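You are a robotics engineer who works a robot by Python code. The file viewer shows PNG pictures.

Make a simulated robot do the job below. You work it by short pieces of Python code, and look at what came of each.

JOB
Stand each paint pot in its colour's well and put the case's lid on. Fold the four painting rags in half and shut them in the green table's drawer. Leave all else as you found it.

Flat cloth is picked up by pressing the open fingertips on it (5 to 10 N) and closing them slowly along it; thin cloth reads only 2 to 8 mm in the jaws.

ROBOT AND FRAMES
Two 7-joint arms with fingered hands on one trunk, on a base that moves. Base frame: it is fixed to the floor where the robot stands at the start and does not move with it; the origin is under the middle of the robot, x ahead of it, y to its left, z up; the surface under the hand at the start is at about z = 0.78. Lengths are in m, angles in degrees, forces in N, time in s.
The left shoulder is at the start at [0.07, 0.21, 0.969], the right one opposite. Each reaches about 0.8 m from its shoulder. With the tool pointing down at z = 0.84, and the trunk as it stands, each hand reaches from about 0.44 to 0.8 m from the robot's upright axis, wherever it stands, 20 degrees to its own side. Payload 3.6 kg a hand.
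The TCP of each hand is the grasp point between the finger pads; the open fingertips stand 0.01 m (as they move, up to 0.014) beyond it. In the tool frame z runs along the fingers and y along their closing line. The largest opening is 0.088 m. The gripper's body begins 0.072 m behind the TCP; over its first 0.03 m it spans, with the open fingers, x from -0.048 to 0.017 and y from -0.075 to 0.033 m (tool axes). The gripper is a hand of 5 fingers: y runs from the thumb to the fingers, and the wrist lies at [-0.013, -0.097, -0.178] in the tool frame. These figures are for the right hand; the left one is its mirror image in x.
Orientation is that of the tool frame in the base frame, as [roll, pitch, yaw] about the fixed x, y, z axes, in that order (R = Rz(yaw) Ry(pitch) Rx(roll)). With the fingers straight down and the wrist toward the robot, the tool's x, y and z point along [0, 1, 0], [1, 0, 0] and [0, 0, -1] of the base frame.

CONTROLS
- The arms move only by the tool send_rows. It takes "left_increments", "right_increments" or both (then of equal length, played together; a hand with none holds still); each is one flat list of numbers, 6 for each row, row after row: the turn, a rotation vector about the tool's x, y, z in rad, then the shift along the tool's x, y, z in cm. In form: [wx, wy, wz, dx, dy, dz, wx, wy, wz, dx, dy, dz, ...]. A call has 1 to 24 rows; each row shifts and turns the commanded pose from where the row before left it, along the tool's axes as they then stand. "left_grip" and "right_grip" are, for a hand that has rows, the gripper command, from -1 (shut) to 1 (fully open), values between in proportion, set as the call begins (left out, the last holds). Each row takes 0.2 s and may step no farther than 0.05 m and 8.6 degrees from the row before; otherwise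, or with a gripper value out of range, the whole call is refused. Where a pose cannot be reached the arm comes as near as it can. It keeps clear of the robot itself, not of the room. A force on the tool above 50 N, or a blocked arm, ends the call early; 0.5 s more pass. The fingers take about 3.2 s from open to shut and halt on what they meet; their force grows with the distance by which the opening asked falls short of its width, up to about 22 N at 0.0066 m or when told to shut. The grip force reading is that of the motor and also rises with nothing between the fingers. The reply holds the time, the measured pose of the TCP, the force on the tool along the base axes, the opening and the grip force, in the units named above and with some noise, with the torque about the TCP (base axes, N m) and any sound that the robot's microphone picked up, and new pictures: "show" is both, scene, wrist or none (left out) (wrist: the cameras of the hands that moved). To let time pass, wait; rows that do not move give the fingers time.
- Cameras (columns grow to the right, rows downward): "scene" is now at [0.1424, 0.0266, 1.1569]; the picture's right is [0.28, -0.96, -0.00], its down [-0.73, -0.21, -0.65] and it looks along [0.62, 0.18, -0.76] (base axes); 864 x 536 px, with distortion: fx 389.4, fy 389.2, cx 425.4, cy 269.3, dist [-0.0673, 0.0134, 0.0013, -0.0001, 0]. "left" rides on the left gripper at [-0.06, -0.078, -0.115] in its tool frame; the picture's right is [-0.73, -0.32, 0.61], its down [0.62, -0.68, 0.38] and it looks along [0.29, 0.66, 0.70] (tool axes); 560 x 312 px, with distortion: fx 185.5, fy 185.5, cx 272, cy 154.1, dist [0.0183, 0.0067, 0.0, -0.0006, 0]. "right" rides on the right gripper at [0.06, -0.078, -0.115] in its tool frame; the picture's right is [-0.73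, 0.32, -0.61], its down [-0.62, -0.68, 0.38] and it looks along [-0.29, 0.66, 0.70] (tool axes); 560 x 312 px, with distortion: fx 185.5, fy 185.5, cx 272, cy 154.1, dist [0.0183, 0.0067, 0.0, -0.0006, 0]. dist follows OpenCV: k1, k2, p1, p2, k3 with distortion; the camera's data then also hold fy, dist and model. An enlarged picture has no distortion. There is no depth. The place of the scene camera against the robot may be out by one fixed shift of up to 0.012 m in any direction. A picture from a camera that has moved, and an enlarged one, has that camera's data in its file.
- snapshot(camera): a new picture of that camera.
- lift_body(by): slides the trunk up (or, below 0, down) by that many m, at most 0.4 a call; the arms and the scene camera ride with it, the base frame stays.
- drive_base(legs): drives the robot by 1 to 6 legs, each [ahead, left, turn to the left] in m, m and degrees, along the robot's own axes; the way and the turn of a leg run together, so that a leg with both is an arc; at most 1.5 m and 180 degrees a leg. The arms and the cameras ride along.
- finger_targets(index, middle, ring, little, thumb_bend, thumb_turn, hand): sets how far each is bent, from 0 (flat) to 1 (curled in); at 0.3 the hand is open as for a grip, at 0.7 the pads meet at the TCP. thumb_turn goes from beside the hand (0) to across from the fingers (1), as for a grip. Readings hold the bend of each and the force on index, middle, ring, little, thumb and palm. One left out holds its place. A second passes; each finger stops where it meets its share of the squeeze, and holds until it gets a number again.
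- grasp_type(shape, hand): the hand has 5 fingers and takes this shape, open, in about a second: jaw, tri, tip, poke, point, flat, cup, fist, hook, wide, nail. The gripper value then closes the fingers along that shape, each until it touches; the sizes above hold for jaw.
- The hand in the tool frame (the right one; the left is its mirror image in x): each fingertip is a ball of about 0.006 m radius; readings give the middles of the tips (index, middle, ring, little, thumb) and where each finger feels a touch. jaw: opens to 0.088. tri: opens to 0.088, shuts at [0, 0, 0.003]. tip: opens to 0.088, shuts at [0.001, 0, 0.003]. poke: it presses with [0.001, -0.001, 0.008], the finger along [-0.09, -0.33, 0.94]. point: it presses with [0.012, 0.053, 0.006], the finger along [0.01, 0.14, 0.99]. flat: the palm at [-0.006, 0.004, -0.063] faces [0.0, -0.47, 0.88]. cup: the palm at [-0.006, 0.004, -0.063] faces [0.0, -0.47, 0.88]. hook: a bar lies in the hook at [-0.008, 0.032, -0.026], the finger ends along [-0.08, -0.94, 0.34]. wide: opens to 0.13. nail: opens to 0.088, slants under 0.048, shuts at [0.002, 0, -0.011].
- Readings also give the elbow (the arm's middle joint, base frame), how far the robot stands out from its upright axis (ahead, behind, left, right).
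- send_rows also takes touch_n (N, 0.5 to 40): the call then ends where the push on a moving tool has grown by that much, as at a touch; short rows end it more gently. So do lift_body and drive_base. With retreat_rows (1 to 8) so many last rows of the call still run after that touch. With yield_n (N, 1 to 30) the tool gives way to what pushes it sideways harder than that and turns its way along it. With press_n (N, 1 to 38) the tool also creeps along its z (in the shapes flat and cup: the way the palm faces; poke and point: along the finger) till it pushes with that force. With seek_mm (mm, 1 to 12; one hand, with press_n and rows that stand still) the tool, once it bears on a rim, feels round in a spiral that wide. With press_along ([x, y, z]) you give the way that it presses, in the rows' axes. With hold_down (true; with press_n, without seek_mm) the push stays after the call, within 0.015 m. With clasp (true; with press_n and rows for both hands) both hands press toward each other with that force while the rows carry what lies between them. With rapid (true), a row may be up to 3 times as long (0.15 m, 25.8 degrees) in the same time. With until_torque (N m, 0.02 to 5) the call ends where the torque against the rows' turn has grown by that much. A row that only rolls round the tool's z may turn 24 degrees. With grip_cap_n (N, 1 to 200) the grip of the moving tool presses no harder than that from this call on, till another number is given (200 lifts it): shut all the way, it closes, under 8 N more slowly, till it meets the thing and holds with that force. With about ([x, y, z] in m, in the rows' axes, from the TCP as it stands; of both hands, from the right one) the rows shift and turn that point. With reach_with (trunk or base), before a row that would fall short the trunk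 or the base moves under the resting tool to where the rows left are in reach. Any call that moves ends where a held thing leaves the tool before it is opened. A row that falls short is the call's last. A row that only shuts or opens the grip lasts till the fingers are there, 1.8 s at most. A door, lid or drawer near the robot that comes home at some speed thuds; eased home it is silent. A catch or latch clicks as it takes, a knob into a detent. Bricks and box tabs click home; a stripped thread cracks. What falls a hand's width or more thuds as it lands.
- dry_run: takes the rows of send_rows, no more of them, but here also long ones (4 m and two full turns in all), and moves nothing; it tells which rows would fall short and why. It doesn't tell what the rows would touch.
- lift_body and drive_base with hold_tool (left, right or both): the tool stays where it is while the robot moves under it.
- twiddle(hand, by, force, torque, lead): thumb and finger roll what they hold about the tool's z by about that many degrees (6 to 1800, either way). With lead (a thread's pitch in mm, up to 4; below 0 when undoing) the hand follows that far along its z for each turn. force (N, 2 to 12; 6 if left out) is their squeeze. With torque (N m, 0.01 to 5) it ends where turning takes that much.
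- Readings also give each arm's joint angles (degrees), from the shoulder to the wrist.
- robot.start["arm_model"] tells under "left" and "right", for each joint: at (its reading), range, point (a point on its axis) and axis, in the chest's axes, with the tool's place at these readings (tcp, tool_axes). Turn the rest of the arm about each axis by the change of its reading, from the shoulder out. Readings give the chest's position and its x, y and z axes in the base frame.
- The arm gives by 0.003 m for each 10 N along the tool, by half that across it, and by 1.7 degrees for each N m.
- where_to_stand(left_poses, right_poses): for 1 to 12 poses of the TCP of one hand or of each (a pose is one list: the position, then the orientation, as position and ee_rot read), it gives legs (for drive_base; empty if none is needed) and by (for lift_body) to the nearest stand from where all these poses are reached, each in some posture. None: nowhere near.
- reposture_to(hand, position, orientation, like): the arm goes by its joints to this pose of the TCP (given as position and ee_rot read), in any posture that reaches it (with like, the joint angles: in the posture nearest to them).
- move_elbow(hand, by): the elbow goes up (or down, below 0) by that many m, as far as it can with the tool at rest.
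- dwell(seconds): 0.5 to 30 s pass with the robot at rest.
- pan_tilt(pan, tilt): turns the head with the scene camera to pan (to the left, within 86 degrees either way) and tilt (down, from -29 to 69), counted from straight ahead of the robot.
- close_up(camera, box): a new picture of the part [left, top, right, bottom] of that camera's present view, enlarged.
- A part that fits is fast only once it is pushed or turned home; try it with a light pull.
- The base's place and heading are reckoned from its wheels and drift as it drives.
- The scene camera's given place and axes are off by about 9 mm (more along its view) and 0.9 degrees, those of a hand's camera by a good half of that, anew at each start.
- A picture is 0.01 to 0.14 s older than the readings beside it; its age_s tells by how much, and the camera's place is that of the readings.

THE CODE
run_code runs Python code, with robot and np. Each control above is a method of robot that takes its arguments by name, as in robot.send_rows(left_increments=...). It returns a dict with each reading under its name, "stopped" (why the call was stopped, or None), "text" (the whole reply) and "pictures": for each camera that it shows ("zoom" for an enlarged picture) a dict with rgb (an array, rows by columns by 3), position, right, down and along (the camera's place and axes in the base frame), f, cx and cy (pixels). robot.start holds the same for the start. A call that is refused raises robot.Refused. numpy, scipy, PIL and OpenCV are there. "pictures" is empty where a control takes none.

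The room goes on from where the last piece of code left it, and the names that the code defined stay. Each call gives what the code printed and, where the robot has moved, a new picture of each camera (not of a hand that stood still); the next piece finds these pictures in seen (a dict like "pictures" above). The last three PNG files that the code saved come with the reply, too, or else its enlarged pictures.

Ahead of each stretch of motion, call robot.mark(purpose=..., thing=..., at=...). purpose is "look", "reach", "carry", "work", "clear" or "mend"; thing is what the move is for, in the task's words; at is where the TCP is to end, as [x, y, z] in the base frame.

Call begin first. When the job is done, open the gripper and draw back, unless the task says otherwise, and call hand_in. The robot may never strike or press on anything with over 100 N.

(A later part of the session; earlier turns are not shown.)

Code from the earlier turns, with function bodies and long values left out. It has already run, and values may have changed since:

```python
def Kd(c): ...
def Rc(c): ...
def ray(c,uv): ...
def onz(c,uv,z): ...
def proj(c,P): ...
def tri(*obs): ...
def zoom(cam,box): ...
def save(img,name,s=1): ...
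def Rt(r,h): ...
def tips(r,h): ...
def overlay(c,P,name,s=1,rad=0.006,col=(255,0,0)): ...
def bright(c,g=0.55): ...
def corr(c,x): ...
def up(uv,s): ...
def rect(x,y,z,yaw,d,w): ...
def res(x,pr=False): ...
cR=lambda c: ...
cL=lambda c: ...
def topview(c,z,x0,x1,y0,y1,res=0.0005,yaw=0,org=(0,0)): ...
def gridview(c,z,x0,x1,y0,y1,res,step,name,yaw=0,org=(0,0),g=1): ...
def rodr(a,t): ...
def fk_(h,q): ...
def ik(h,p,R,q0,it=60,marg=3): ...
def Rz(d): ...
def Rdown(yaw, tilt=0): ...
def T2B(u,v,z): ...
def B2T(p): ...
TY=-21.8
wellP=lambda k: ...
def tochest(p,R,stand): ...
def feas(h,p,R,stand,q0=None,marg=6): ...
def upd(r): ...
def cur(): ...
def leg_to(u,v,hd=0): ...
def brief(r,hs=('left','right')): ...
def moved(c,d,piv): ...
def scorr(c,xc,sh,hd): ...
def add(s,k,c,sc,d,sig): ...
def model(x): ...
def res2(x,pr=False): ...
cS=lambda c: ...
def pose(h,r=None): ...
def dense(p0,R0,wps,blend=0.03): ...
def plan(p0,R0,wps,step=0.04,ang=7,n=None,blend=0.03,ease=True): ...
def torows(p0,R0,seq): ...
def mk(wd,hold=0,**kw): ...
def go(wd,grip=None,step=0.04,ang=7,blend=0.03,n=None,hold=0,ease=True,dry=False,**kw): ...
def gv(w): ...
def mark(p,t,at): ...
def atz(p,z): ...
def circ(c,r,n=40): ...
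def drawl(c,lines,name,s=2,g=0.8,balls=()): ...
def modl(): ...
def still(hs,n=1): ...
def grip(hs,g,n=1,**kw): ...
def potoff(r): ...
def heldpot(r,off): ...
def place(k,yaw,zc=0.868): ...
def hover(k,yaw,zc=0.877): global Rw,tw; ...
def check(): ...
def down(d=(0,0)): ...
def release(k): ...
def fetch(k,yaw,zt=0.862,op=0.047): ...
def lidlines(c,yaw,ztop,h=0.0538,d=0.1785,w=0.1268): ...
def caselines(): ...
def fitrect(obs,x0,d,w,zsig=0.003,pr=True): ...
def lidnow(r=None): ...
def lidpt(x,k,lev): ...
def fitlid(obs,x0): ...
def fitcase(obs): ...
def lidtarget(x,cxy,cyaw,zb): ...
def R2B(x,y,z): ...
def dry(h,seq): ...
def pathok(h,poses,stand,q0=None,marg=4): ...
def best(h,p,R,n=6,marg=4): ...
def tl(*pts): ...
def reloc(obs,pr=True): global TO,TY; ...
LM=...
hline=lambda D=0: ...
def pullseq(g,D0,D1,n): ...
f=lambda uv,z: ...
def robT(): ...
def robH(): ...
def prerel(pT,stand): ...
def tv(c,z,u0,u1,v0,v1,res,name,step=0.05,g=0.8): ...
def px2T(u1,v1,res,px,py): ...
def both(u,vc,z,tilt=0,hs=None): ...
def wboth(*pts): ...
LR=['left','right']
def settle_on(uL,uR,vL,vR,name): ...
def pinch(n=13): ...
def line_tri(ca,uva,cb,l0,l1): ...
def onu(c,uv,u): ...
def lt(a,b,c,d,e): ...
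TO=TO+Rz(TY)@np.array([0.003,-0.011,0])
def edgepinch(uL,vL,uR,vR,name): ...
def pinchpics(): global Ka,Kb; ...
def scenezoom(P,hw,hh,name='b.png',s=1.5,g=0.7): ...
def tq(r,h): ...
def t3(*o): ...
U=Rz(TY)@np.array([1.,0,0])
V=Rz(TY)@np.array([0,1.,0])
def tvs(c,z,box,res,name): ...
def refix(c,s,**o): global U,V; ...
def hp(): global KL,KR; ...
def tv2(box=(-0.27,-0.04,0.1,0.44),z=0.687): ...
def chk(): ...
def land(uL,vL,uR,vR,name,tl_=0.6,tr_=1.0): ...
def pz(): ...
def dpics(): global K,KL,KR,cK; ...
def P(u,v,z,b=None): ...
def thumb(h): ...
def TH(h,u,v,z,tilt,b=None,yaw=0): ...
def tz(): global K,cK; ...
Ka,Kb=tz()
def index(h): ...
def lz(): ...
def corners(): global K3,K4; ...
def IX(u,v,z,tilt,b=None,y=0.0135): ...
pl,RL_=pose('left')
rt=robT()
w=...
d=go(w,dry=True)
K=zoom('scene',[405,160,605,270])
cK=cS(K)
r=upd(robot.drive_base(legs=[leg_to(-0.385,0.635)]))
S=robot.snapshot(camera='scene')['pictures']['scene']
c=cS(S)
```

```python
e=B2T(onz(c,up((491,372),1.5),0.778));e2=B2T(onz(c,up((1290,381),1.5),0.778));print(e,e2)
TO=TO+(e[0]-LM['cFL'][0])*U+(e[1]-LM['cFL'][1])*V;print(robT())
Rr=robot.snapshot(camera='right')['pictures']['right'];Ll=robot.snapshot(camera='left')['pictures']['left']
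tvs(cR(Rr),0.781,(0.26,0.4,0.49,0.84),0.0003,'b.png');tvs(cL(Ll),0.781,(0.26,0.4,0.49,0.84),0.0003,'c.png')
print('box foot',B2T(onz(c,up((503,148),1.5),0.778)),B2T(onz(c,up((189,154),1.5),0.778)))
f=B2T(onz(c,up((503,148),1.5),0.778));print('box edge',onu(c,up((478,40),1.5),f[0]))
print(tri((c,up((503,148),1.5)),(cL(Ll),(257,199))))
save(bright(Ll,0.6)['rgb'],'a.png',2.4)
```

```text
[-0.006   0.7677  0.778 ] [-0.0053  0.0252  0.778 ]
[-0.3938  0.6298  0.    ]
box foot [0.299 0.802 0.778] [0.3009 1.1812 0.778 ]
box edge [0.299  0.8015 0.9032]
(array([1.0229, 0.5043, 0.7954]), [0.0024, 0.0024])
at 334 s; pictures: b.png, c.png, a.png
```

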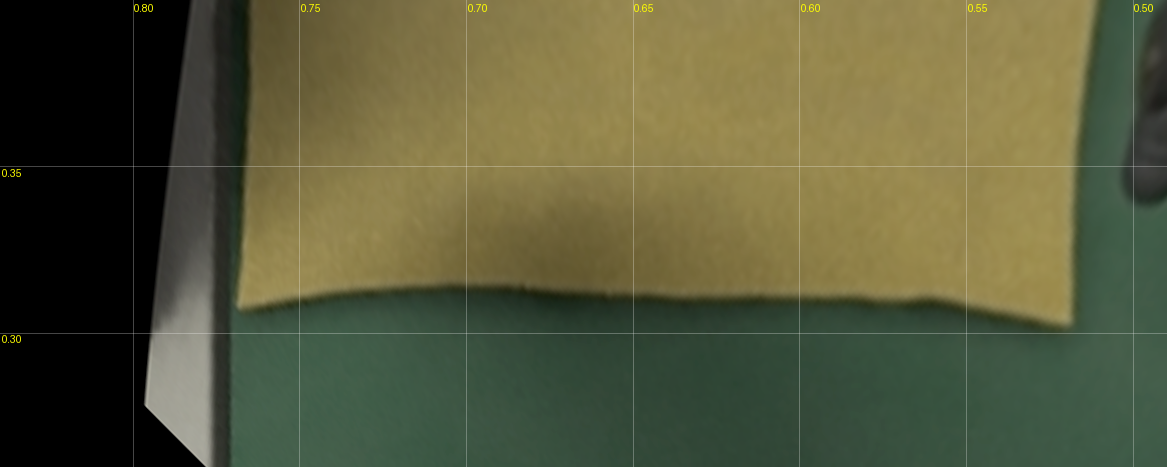

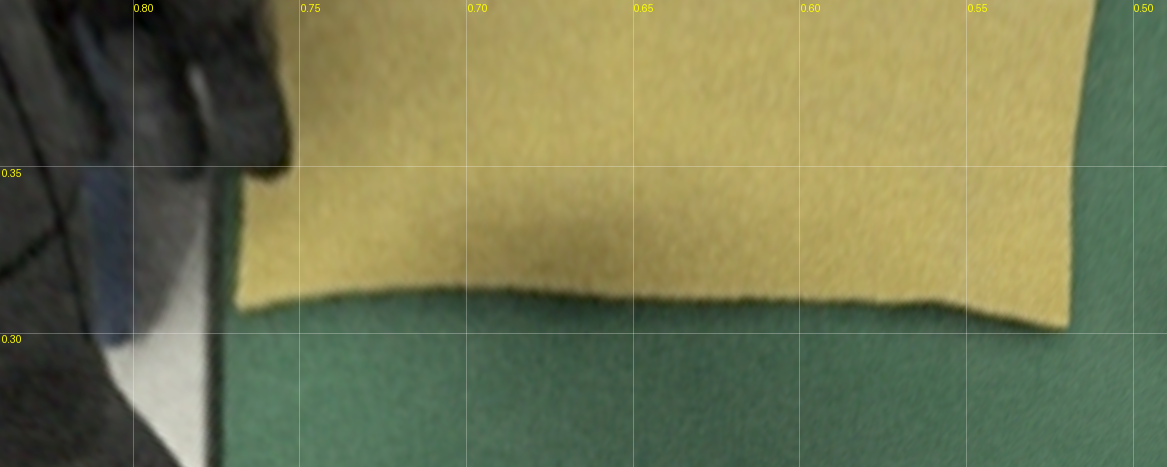

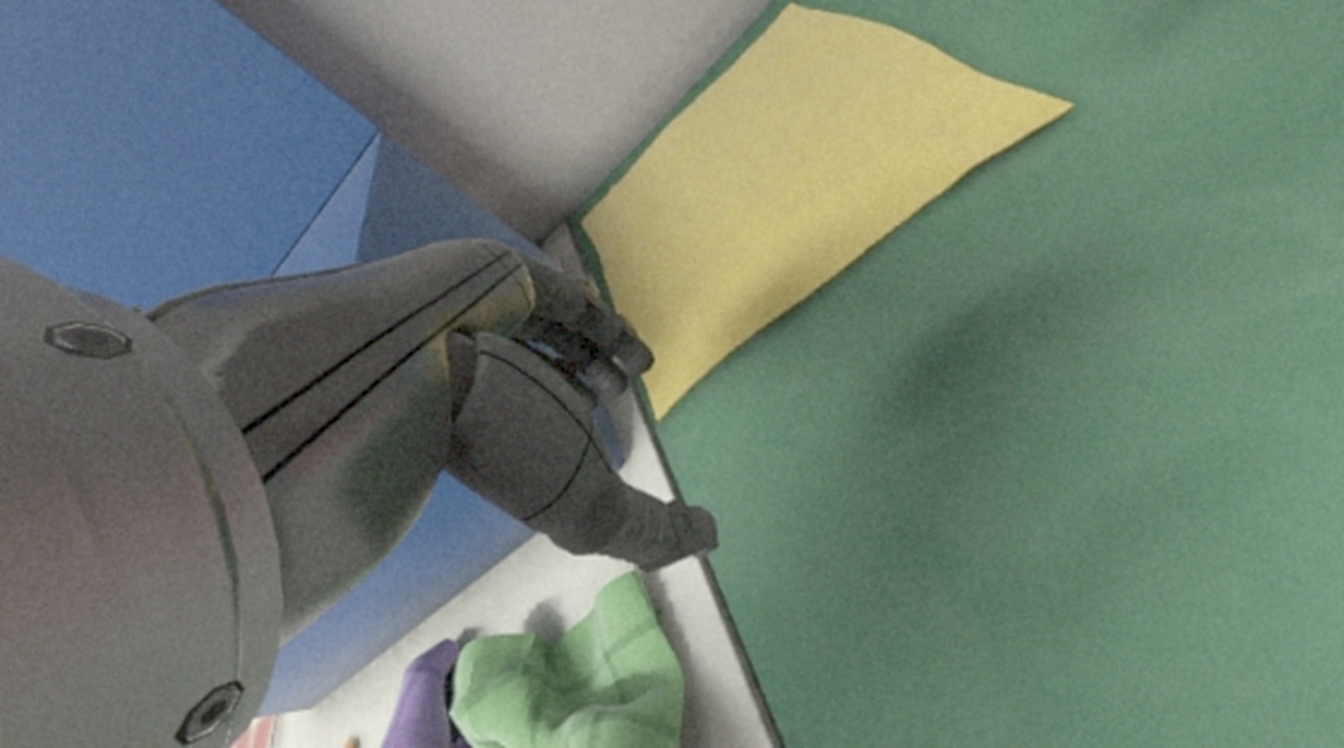

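```python
land(0.3325,0.737,0.3275,0.545,'yellow',1.2,1.1)
```

```text
t 338.7 stopped None base [0.3361, 0.6043, -22.4] chest [0.3389, 0.6063, 1.0503]
  left T [0.332  0.7372 0.7908] rot [179.0, 0.3, 67.4] F [1.7, -0.3, 8.3] w 0.058 g 0.0 ff [0.0, 0.0, 0.0, 0.1, 7.4, 0.0] q [90.4, 13.6, -111.6, 49.9, 75.3, -44.7, 49.9]
  right T [0.3267 0.5451 0.7898] rot [178.9, -0.1, 67.5] F [0.1, -0.7, 7.6] w 0.0563 g 0.0 ff [0.1, 0.0, 0.0, 0.1, 5.1, 0.0] q [89.5, 11.7, -109.6, 50.3, -108.2, 46.7, -127.2]
left Tv 0.312 Tu 0.023 Fu 1.7 Fv 0.4 Fz 8.3 [[-0.0053, 0.0343, 0.0027], [0.009, 0.0339, 0.0034], [0.0237, 0.0346, 0.0005], [0.0358, 0.0358, -0.0105], [-0.0001, -0.0341, 0.003]]
right Tv 0.026 Tu 0.011 Fu 0.4 Fv -0.6 Fz 7.6 [[0.0046, 0.0342, 0.0038], [-0.0102, 0.0334, 0.004], [-0.0244, 0.0356, 0.0012], [-0.0345, 0.0346, -0.0103], [0.0005, -0.0345, 0.0015]]
at 339 s; pictures: scene, right, left, a.png
```

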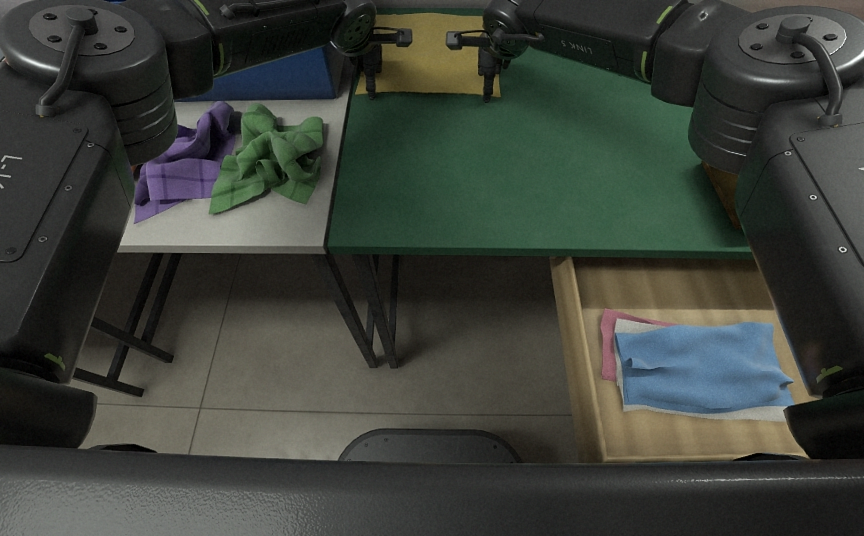

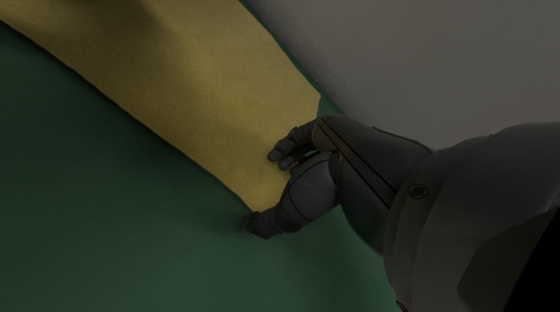

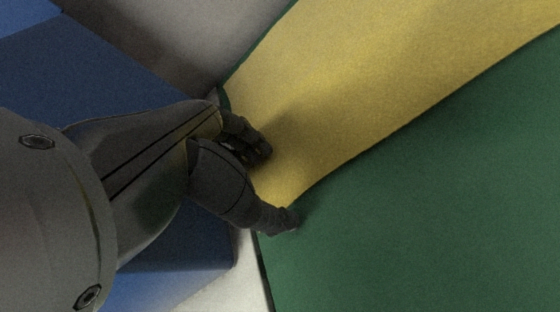

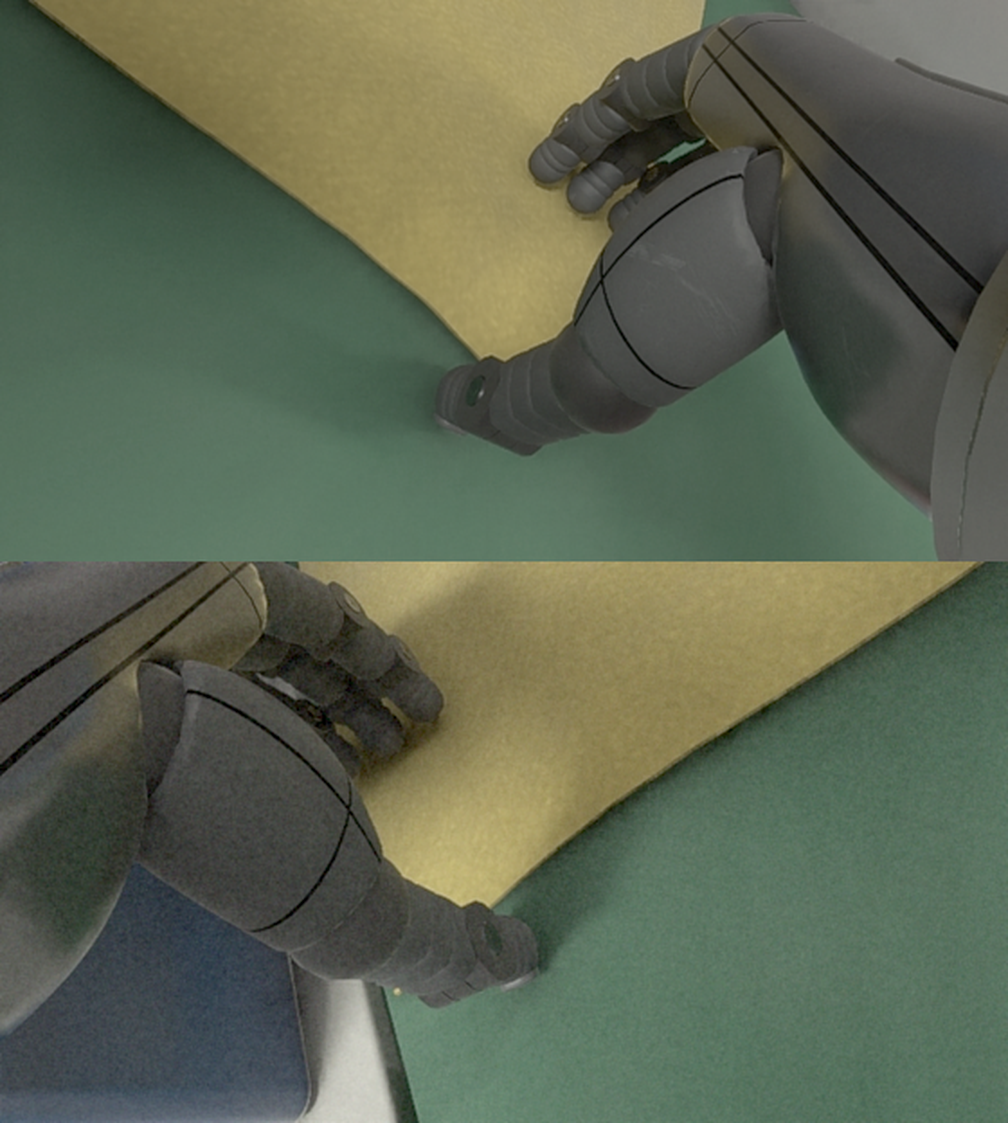

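```python
r=upd(robot.send_rows(left_increments=[0.008,0,0,0,0,0]+[0.]*6,press_n=7));print(tq(r,'left'),r['left_finger forces'],r['left_ee_rot'],r['right_finger forces'])
if 1<r['left_finger forces'][4]<6.5:
    r=upd(robot.send_rows(**still(LR,2),left_grip=gv(0.015),right_grip=gv(0.015),press_n=6));brief(r)
    for h in LR: print(h,tq(r,h),r[h+'_fingertips'])
pz()
```

```text
Tv -0.024 Tu 0.074 Fu 0.4 Fv 0.2 Fz 5.7 [0.0, 0.0, 0.1, 0.0, 0.5, 0.0] [179.0, -0.3, 67.7] [0.0, 0.1, 0.1, 0.0, 5.0, 0.0]
at 340 s; pictures: scene, left, a.png, b.png
```

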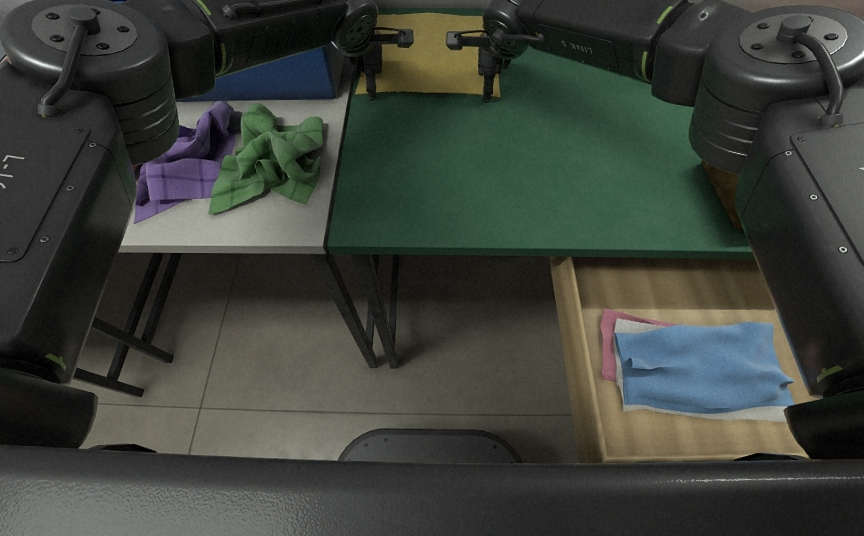

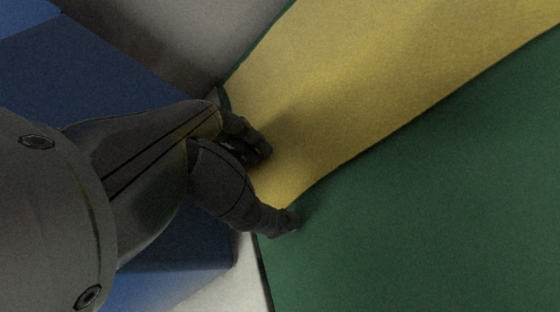

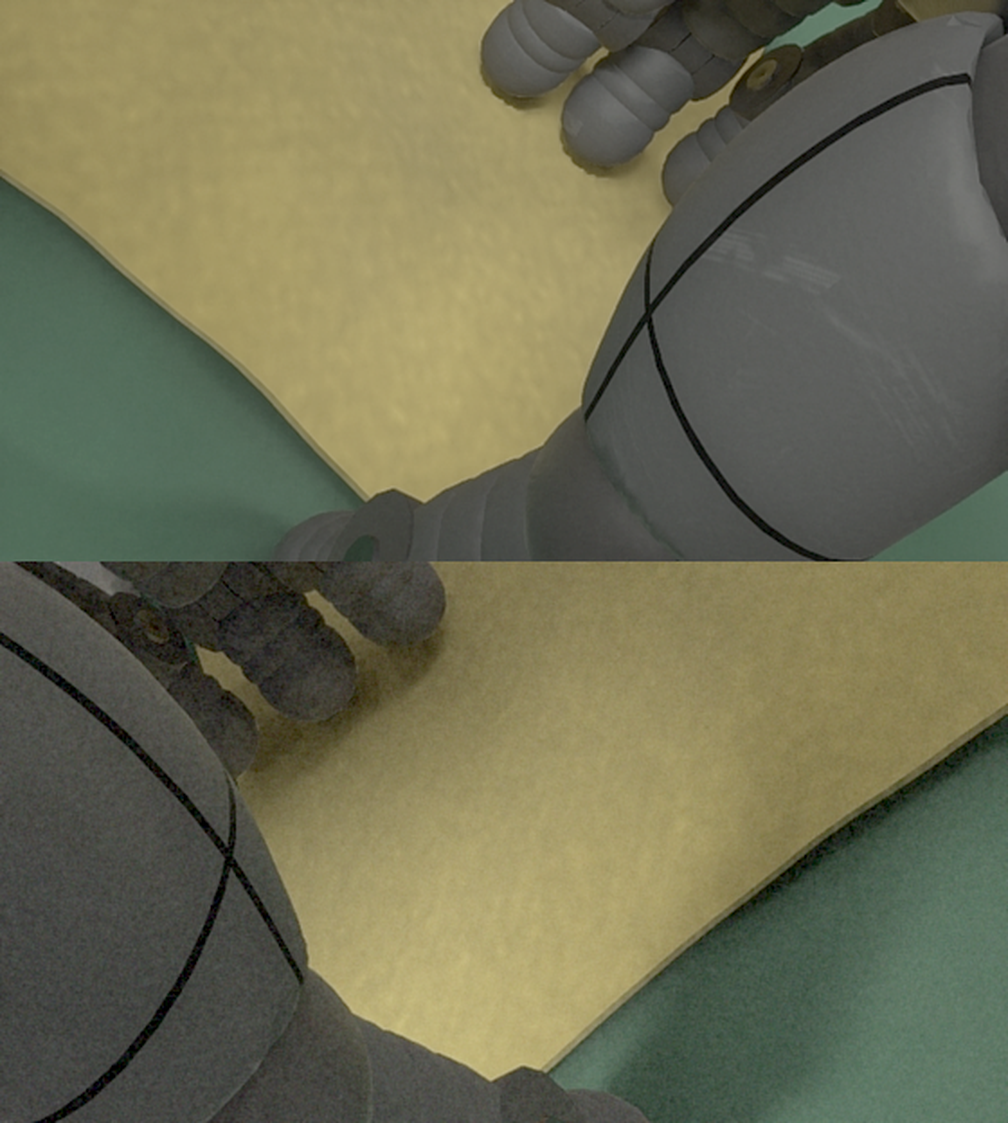

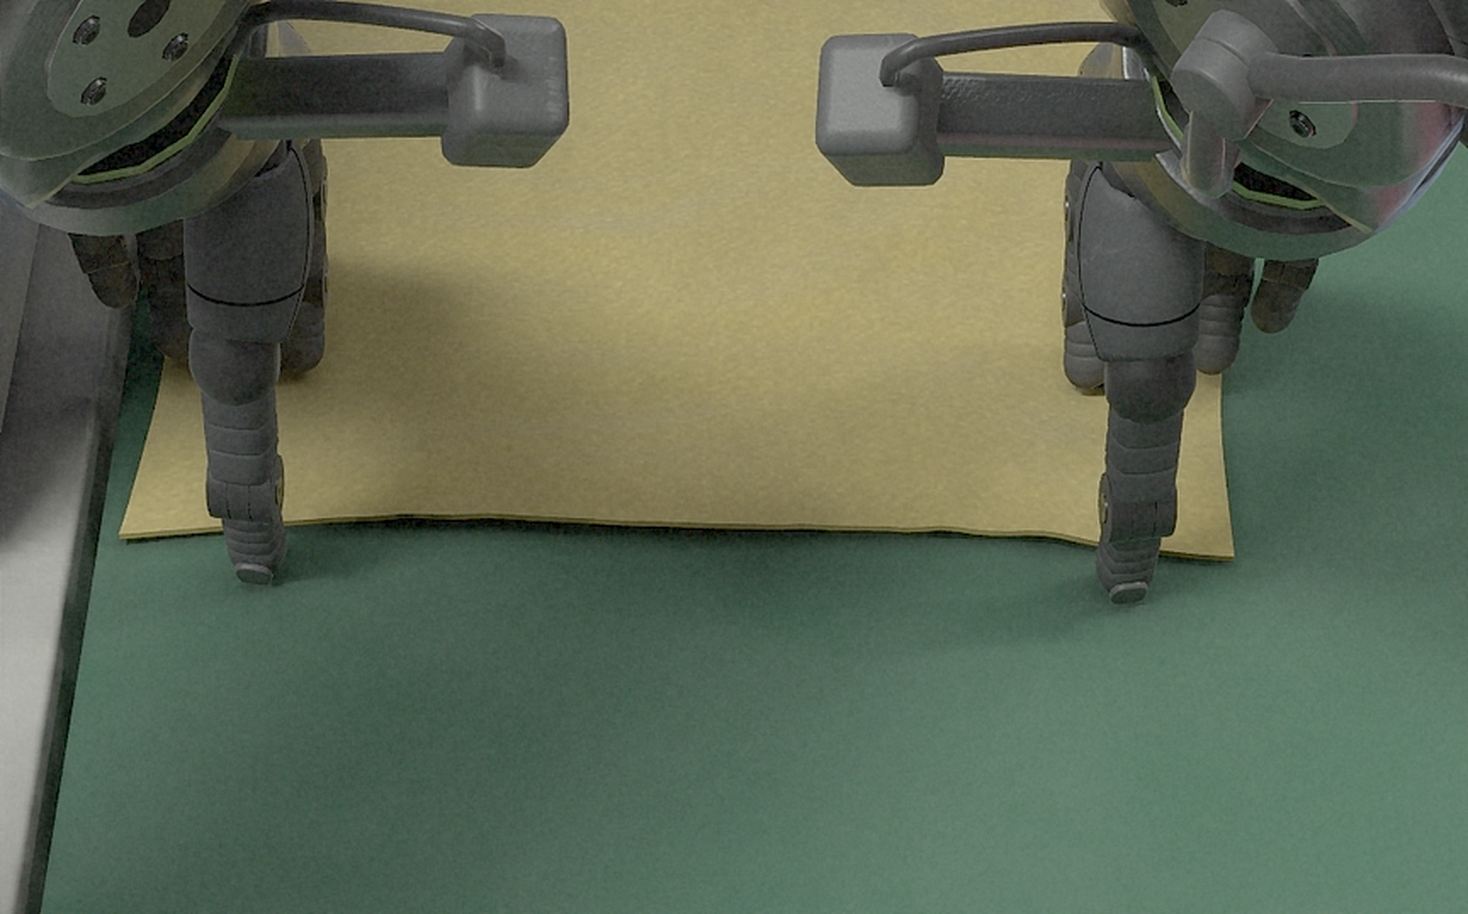

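```python
r=upd(robot.send_rows(left_increments=[-0.005,0,0,0,0,0]+[0.]*6,right_increments=[0.]*12,left_grip=gv(0.015),right_grip=gv(0.015),press_n=7));brief(r)
for h in LR: print(h,tq(r,h),r[h+'_fingertips'])
pz()
```

```text
t 341.1 stopped None base [0.336, 0.6044, -22.4] chest [0.3391, 0.6063, 1.0503]
  left T [0.3317 0.737  0.7897] rot [179.0, -0.2, 67.6] F [3.1, -2.2, 6.3] w 0.0277 g 19.9 ff [0.0, 0.0, 0.1, 0.0, 0.0, 0.0] q [90.4, 13.2, -111.8, 49.8, 74.9, -45.1, 50.3]
  right T [0.3274 0.5454 0.7903] rot [178.8, -0.2, 67.5] F [4.6, -2.4, 8.0] w 0.0298 g 20.5 ff [0.0, 0.1, 0.0, 0.1, 0.1, 0.0] q [89.5, 11.7, -109.5, 50.2, -108.1, 46.6, -127.3]
left Tv 0.049 Tu 0.066 Fu 3.7 Fv -0.9 Fz 6.3 [[-0.0046, 0.0094, 0.0013], [0.0084, 0.0258, 0.0021], [0.023, 0.0164, 0.0002], [0.0346, 0.0171, -0.0097], [-0.0009, -0.0109, 0.0003]]
right Tv -0.175 Tu 0.126 Fu 5.2 Fv -0.5 Fz 8.0 [[0.0047, 0.0152, 0.0049], [-0.0087, 0.0298, 0.0033], [-0.0228, 0.0164, 0.0002], [-0.0359, 0.0181, -0.0104], [-0.0003, -0.0183, 0.0022]]
at 342 s; pictures: scene, right, left, a.png, b.png
```

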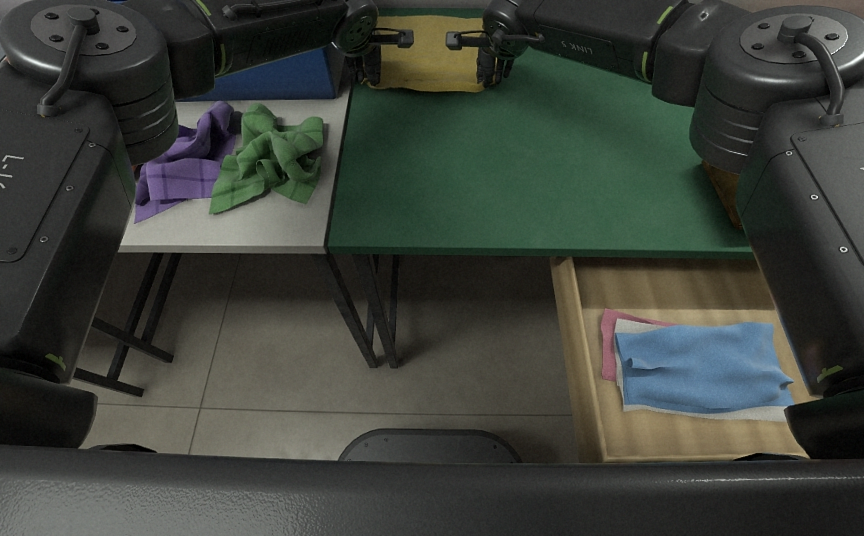

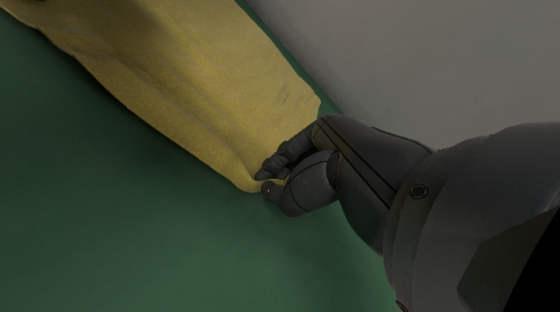

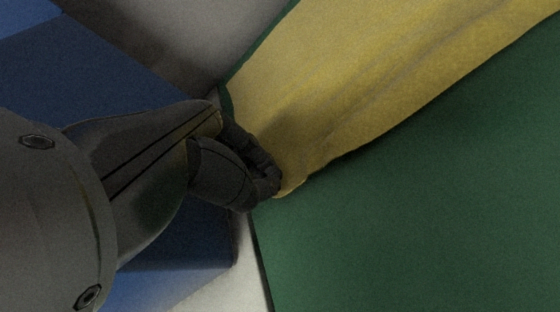

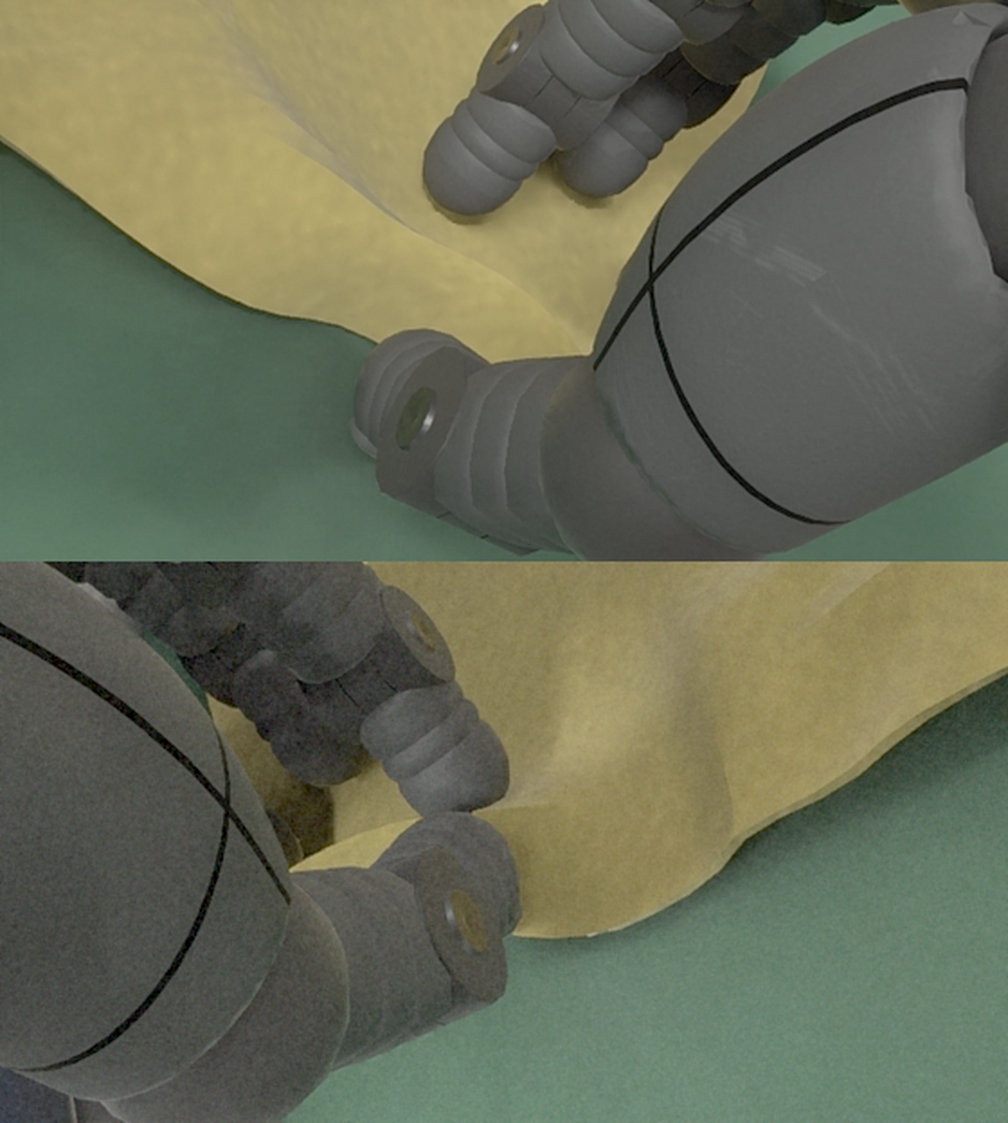

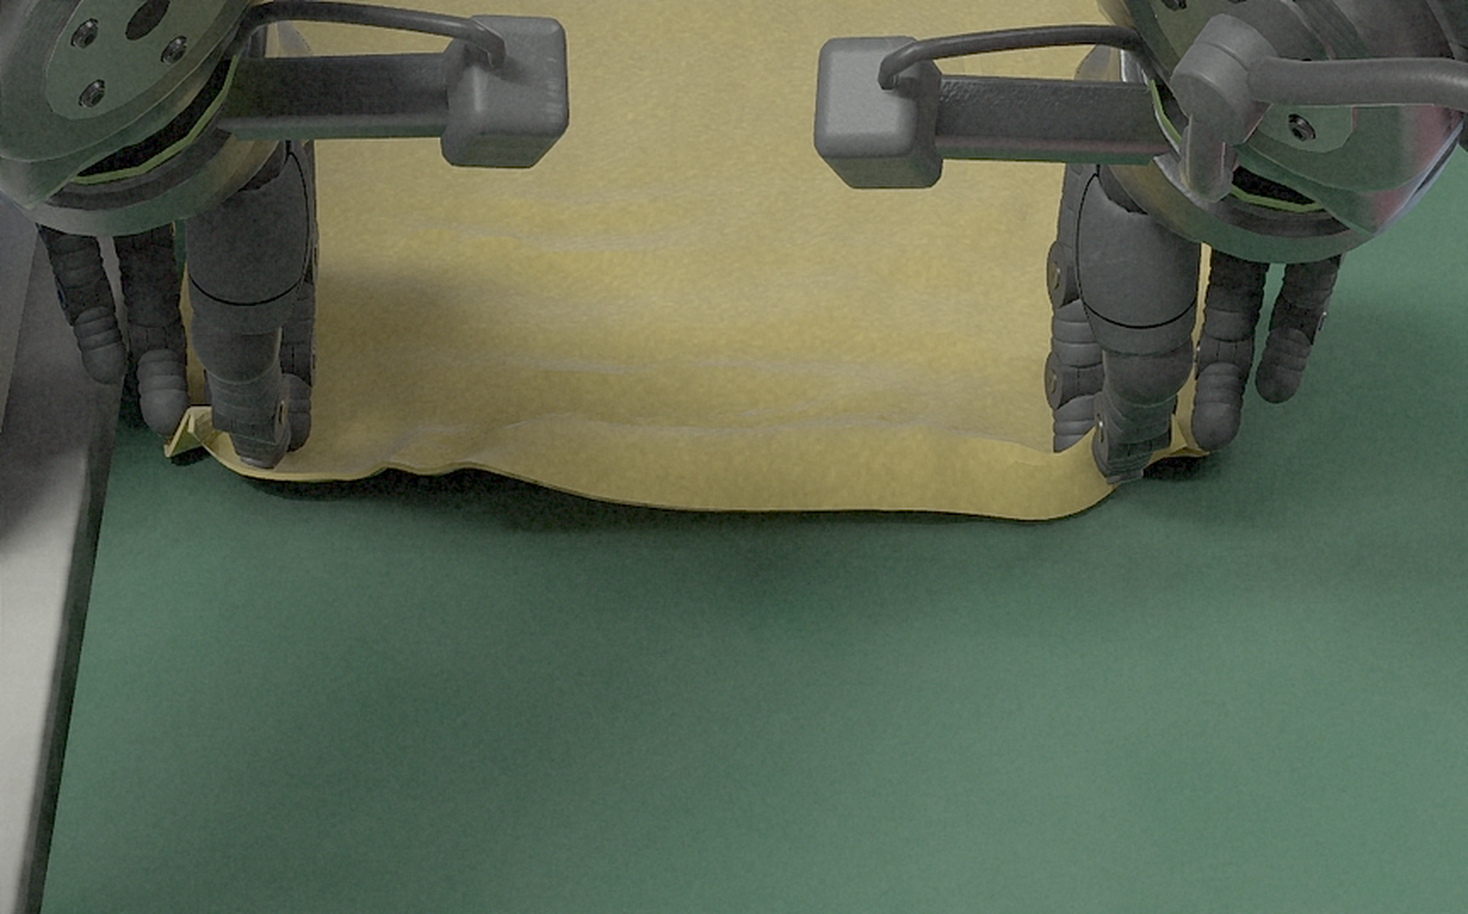

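```python
pz()
```

```text
at 343 s; pictures: a.png, b.png
```

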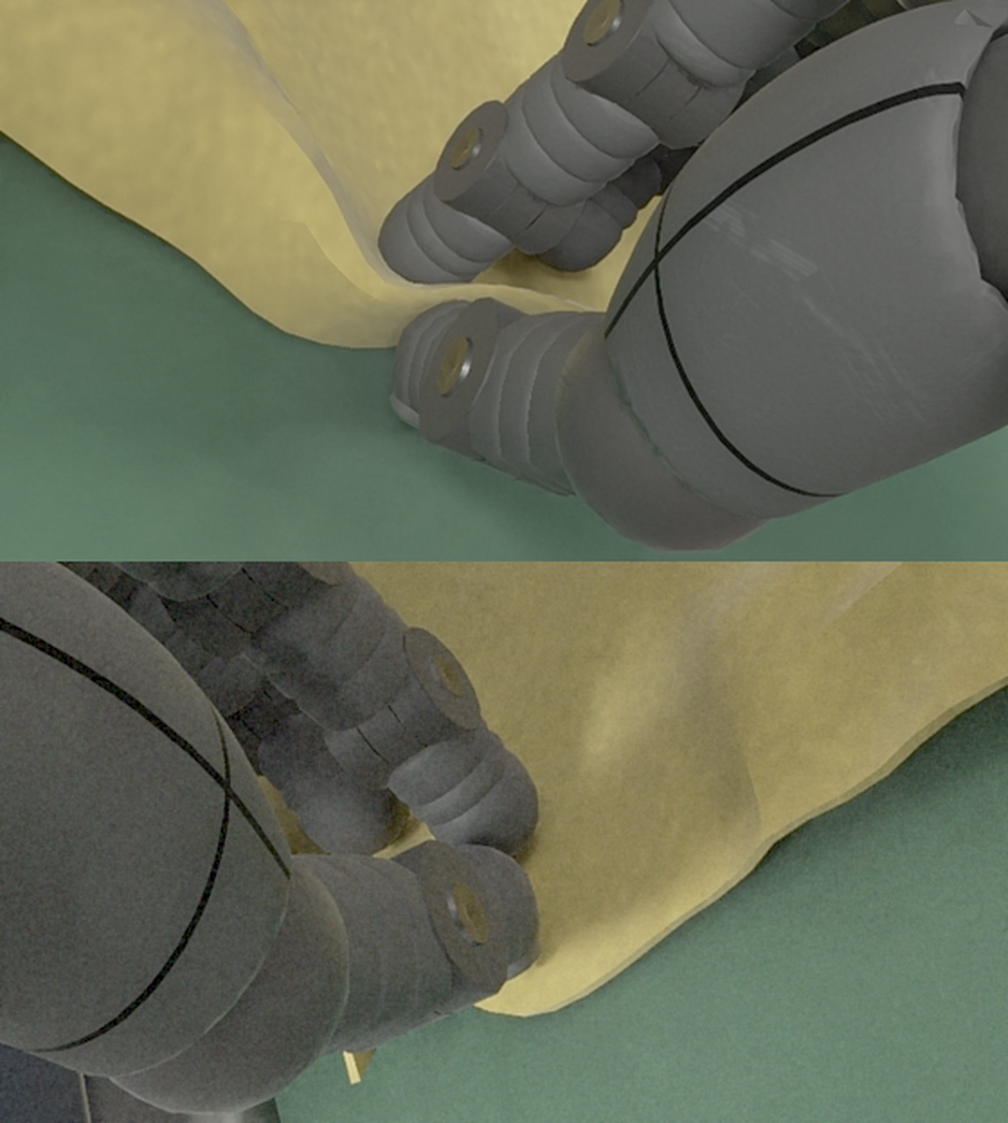

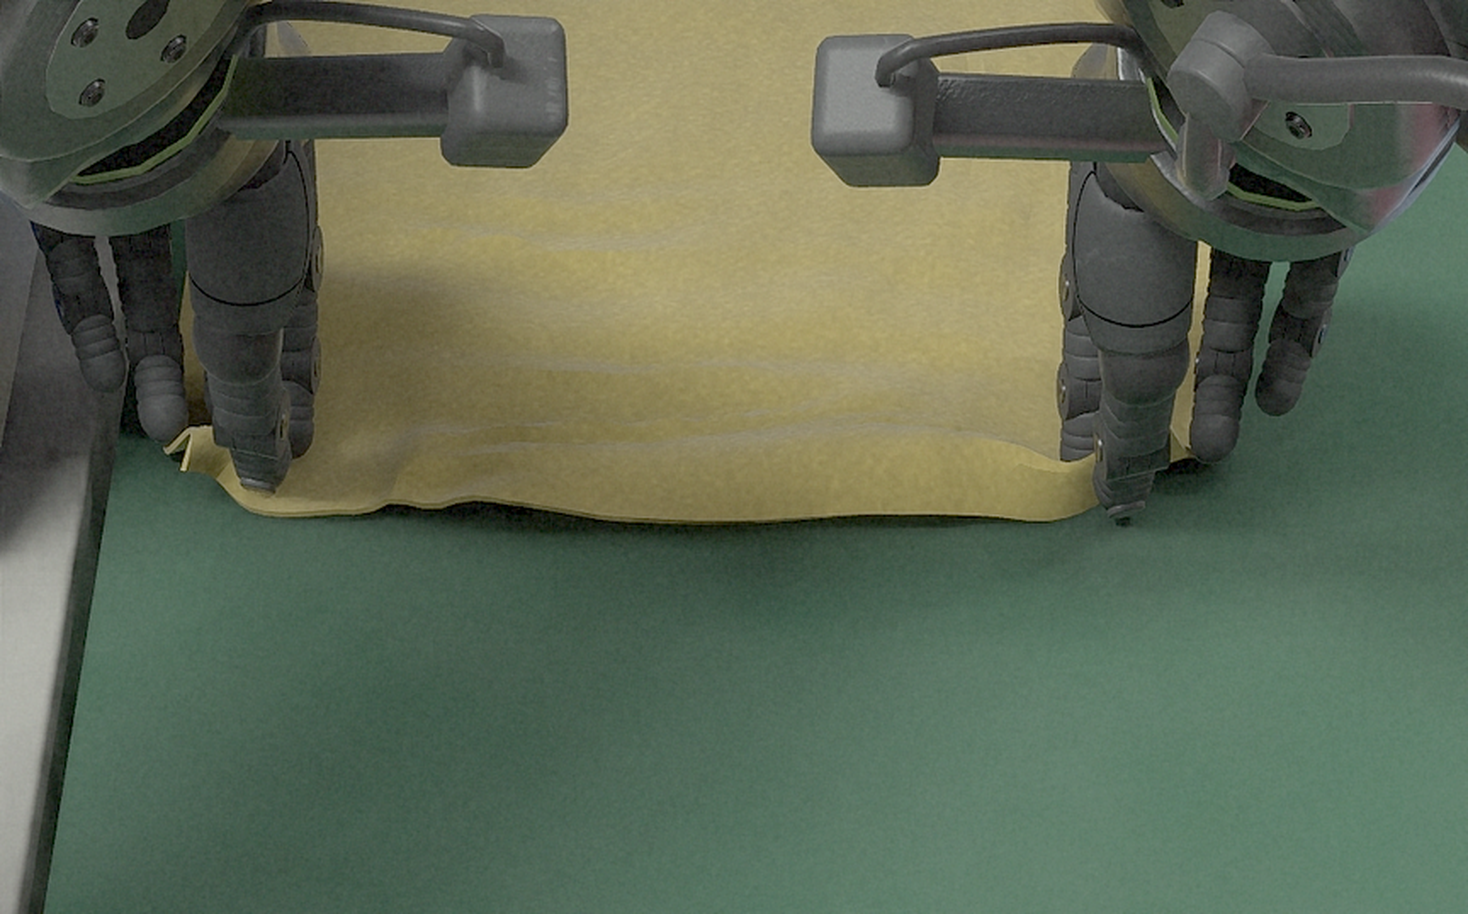

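```python
r=grip(LR,-1,1);brief(r);print(r['left_fingertips'],r['right_fingertips'])
HS=0.094
mark('carry','yellow painting rag',T2B(0.325,0.64+HS,0.82))
r=go(wboth((0.326,0.6405,0.818)),step=0.01);brief(r)
pinchpics();K=zoom('scene',[320,0,550,130]);save(bright(K,0.6)['rgb'],'b.png',1.5)
```

```text
t 343.9 stopped None base [0.336, 0.6043, -22.4] chest [0.3392, 0.6063, 1.0503]
  left T [0.3317 0.7366 0.7891] rot [178.9, -0.2, 67.6] F [1.0, -1.3, 3.9] w 0.0038 g 20.3 ff [0.1, 0.0, 0.0, 0.1, 0.0, 0.0] q [90.3, 13.3, -111.9, 49.9, 74.6, -45.0, 50.6]
  right T [0.3266 0.5458 0.7898] rot [178.7, -0.3, 67.6] F [-0.8, 0.8, 6.0] w 0.0021 g 20.4 ff [0.0, 0.1, 0.0, 0.0, 0.1, 0.1] q [89.6, 11.8, -109.6, 50.7, -108.5, 46.5, -126.8]
[[-0.0041, -0.0023, 0.0013], [0.0102, 0.0097, 0.0019], [0.0233, 0.0015, 0.0003], [0.0352, 0.0035, -0.0097], [0.0034, 0.003, -0.003]] [[0.0061, 0.0022, 0.0037], [-0.0081, 0.011, 0.0013], [-0.0231, 0.0019, 0.0], [-0.0361, 0.0046, -0.0096], [-0.0031, -0.0029, 0.0002]]
STOPPED stopped in row 4 (left hand): the held thing left the tool; the commanded pose is now the measured one
t 345.4 stopped stopped in row 4 (left hand): the held thing left the tool; the commanded pose is now the measured one base [0.3361, 0.6044, -22.4] chest [0.3409, 0.6056, 1.0502]
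  left T [0.3269 0.7355 0.8158] rot [-180.0, 0.1, 67.7] F [0.1, -0.3, 0.0] w 0.0 g 0.0 ff [0.1, 0.1, 0.0, 0.0, 0.1, 0.0] q [93.3, 15.1, -110.3, 53.8, 75.7, -48.7, 50.4]
  right T [0.3267 0.5464 0.8145] rot [-179.9, 0.0, 67.7] F [0.1, -0.2, -0.1] w 0.0021 g 19.7 ff [0.0, 0.1, 0.0, 0.0, 0.0, 0.1] q [92.0, 12.1, -108.2, 51.2, -105.6, 50.0, -129.7]
at 346 s; pictures: scene, right, left, a.png, b.png
```

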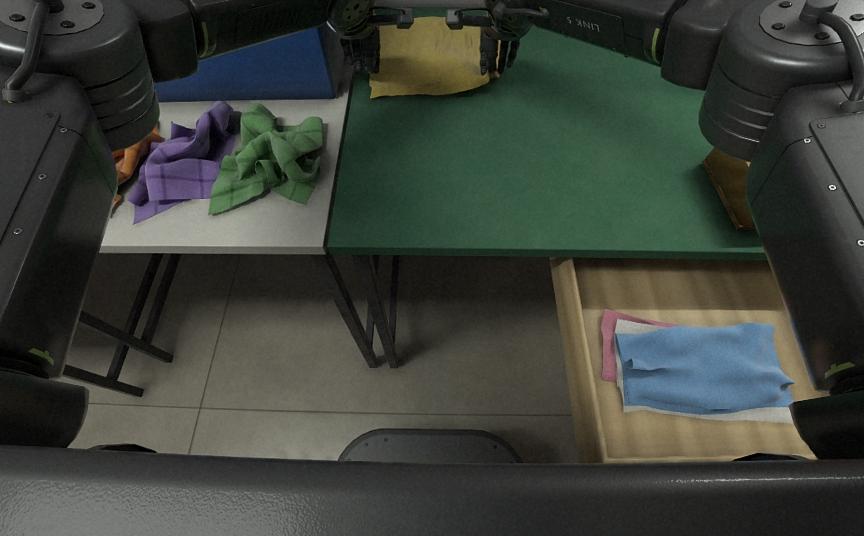

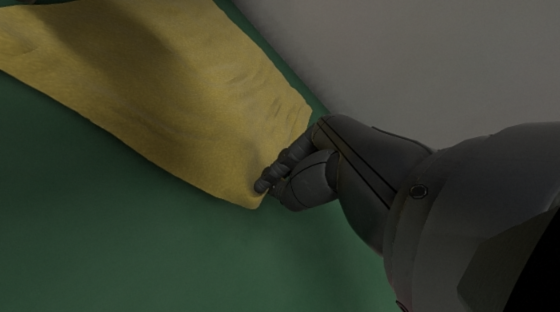

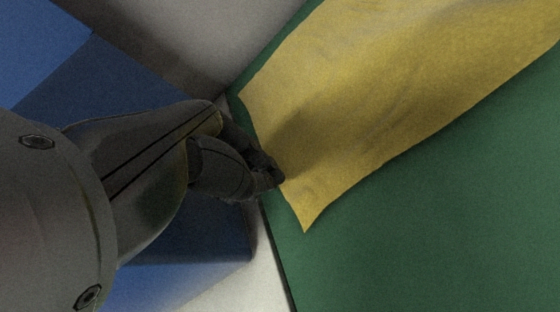

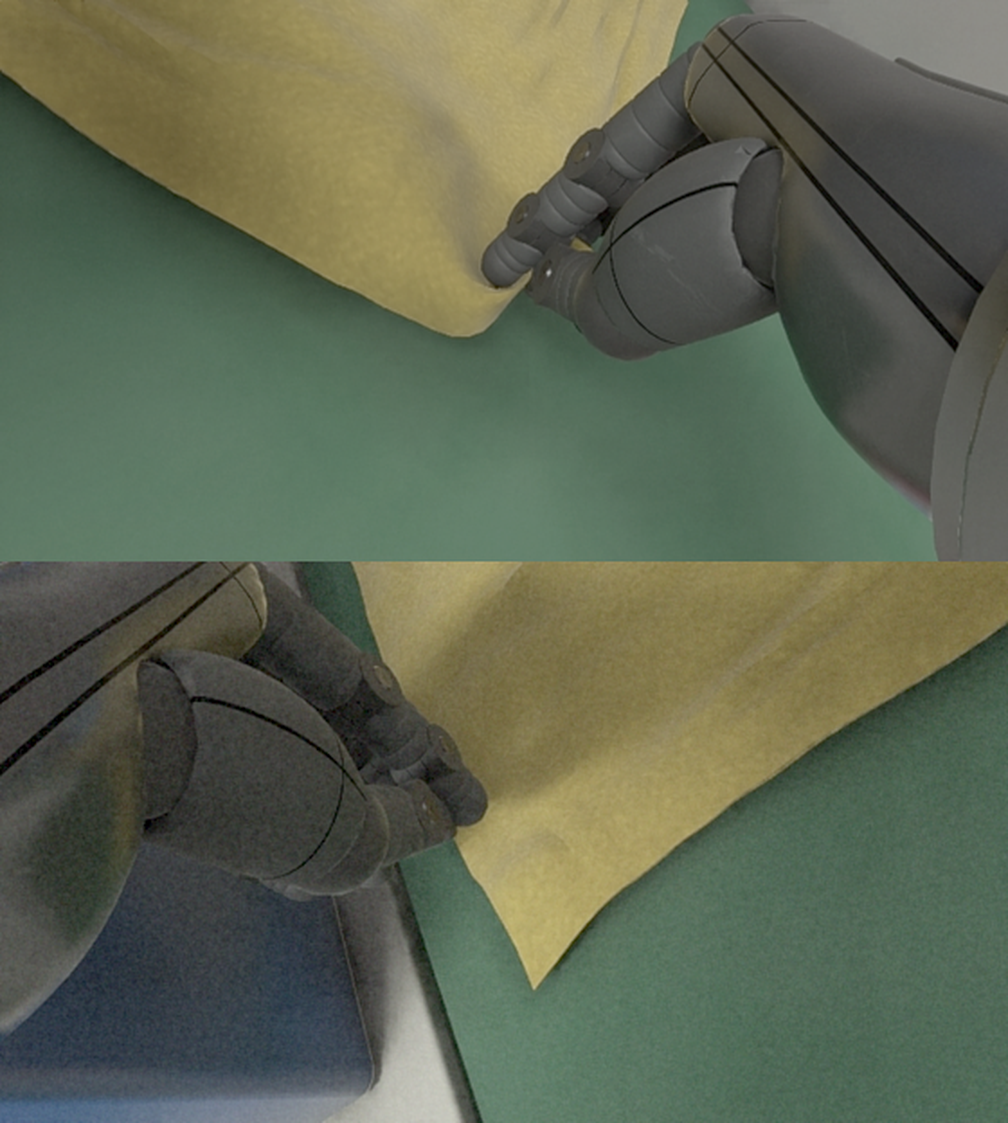

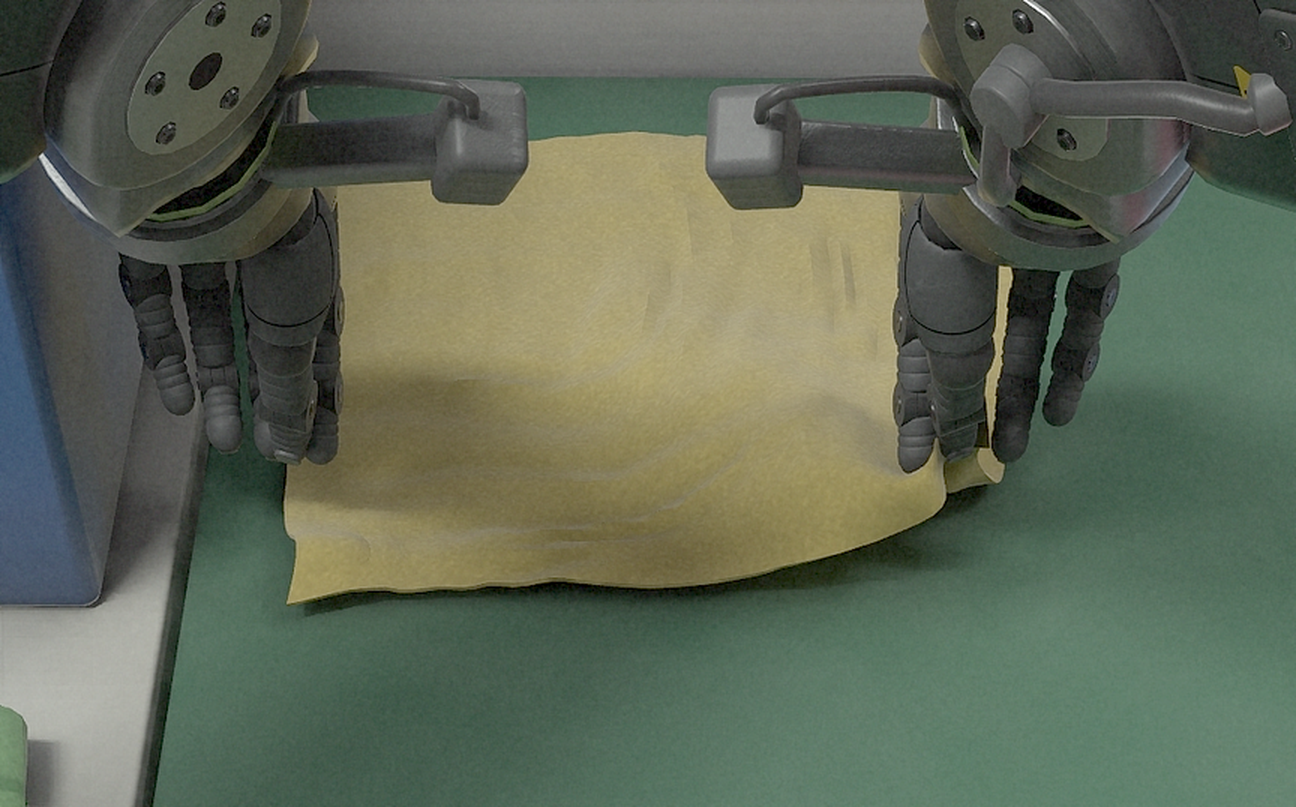

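```python
Rr=robot.snapshot(camera='right')['pictures']['right'];Ll=robot.snapshot(camera='left')['pictures']['left']
tvs(cR(Rr),0.781,(0.27,0.42,0.5,0.82),0.0003,'b.png');tvs(cL(Ll),0.781,(0.27,0.42,0.5,0.82),0.0003,'c.png')
print(B2T(tri((cS(K),up((287,604),1.5)),(cL(Kb),up((535,989-561),1.8)))[0]))
```

```text
[0.2925 0.7431 0.7839]
at 346 s; pictures: b.png, c.png
```

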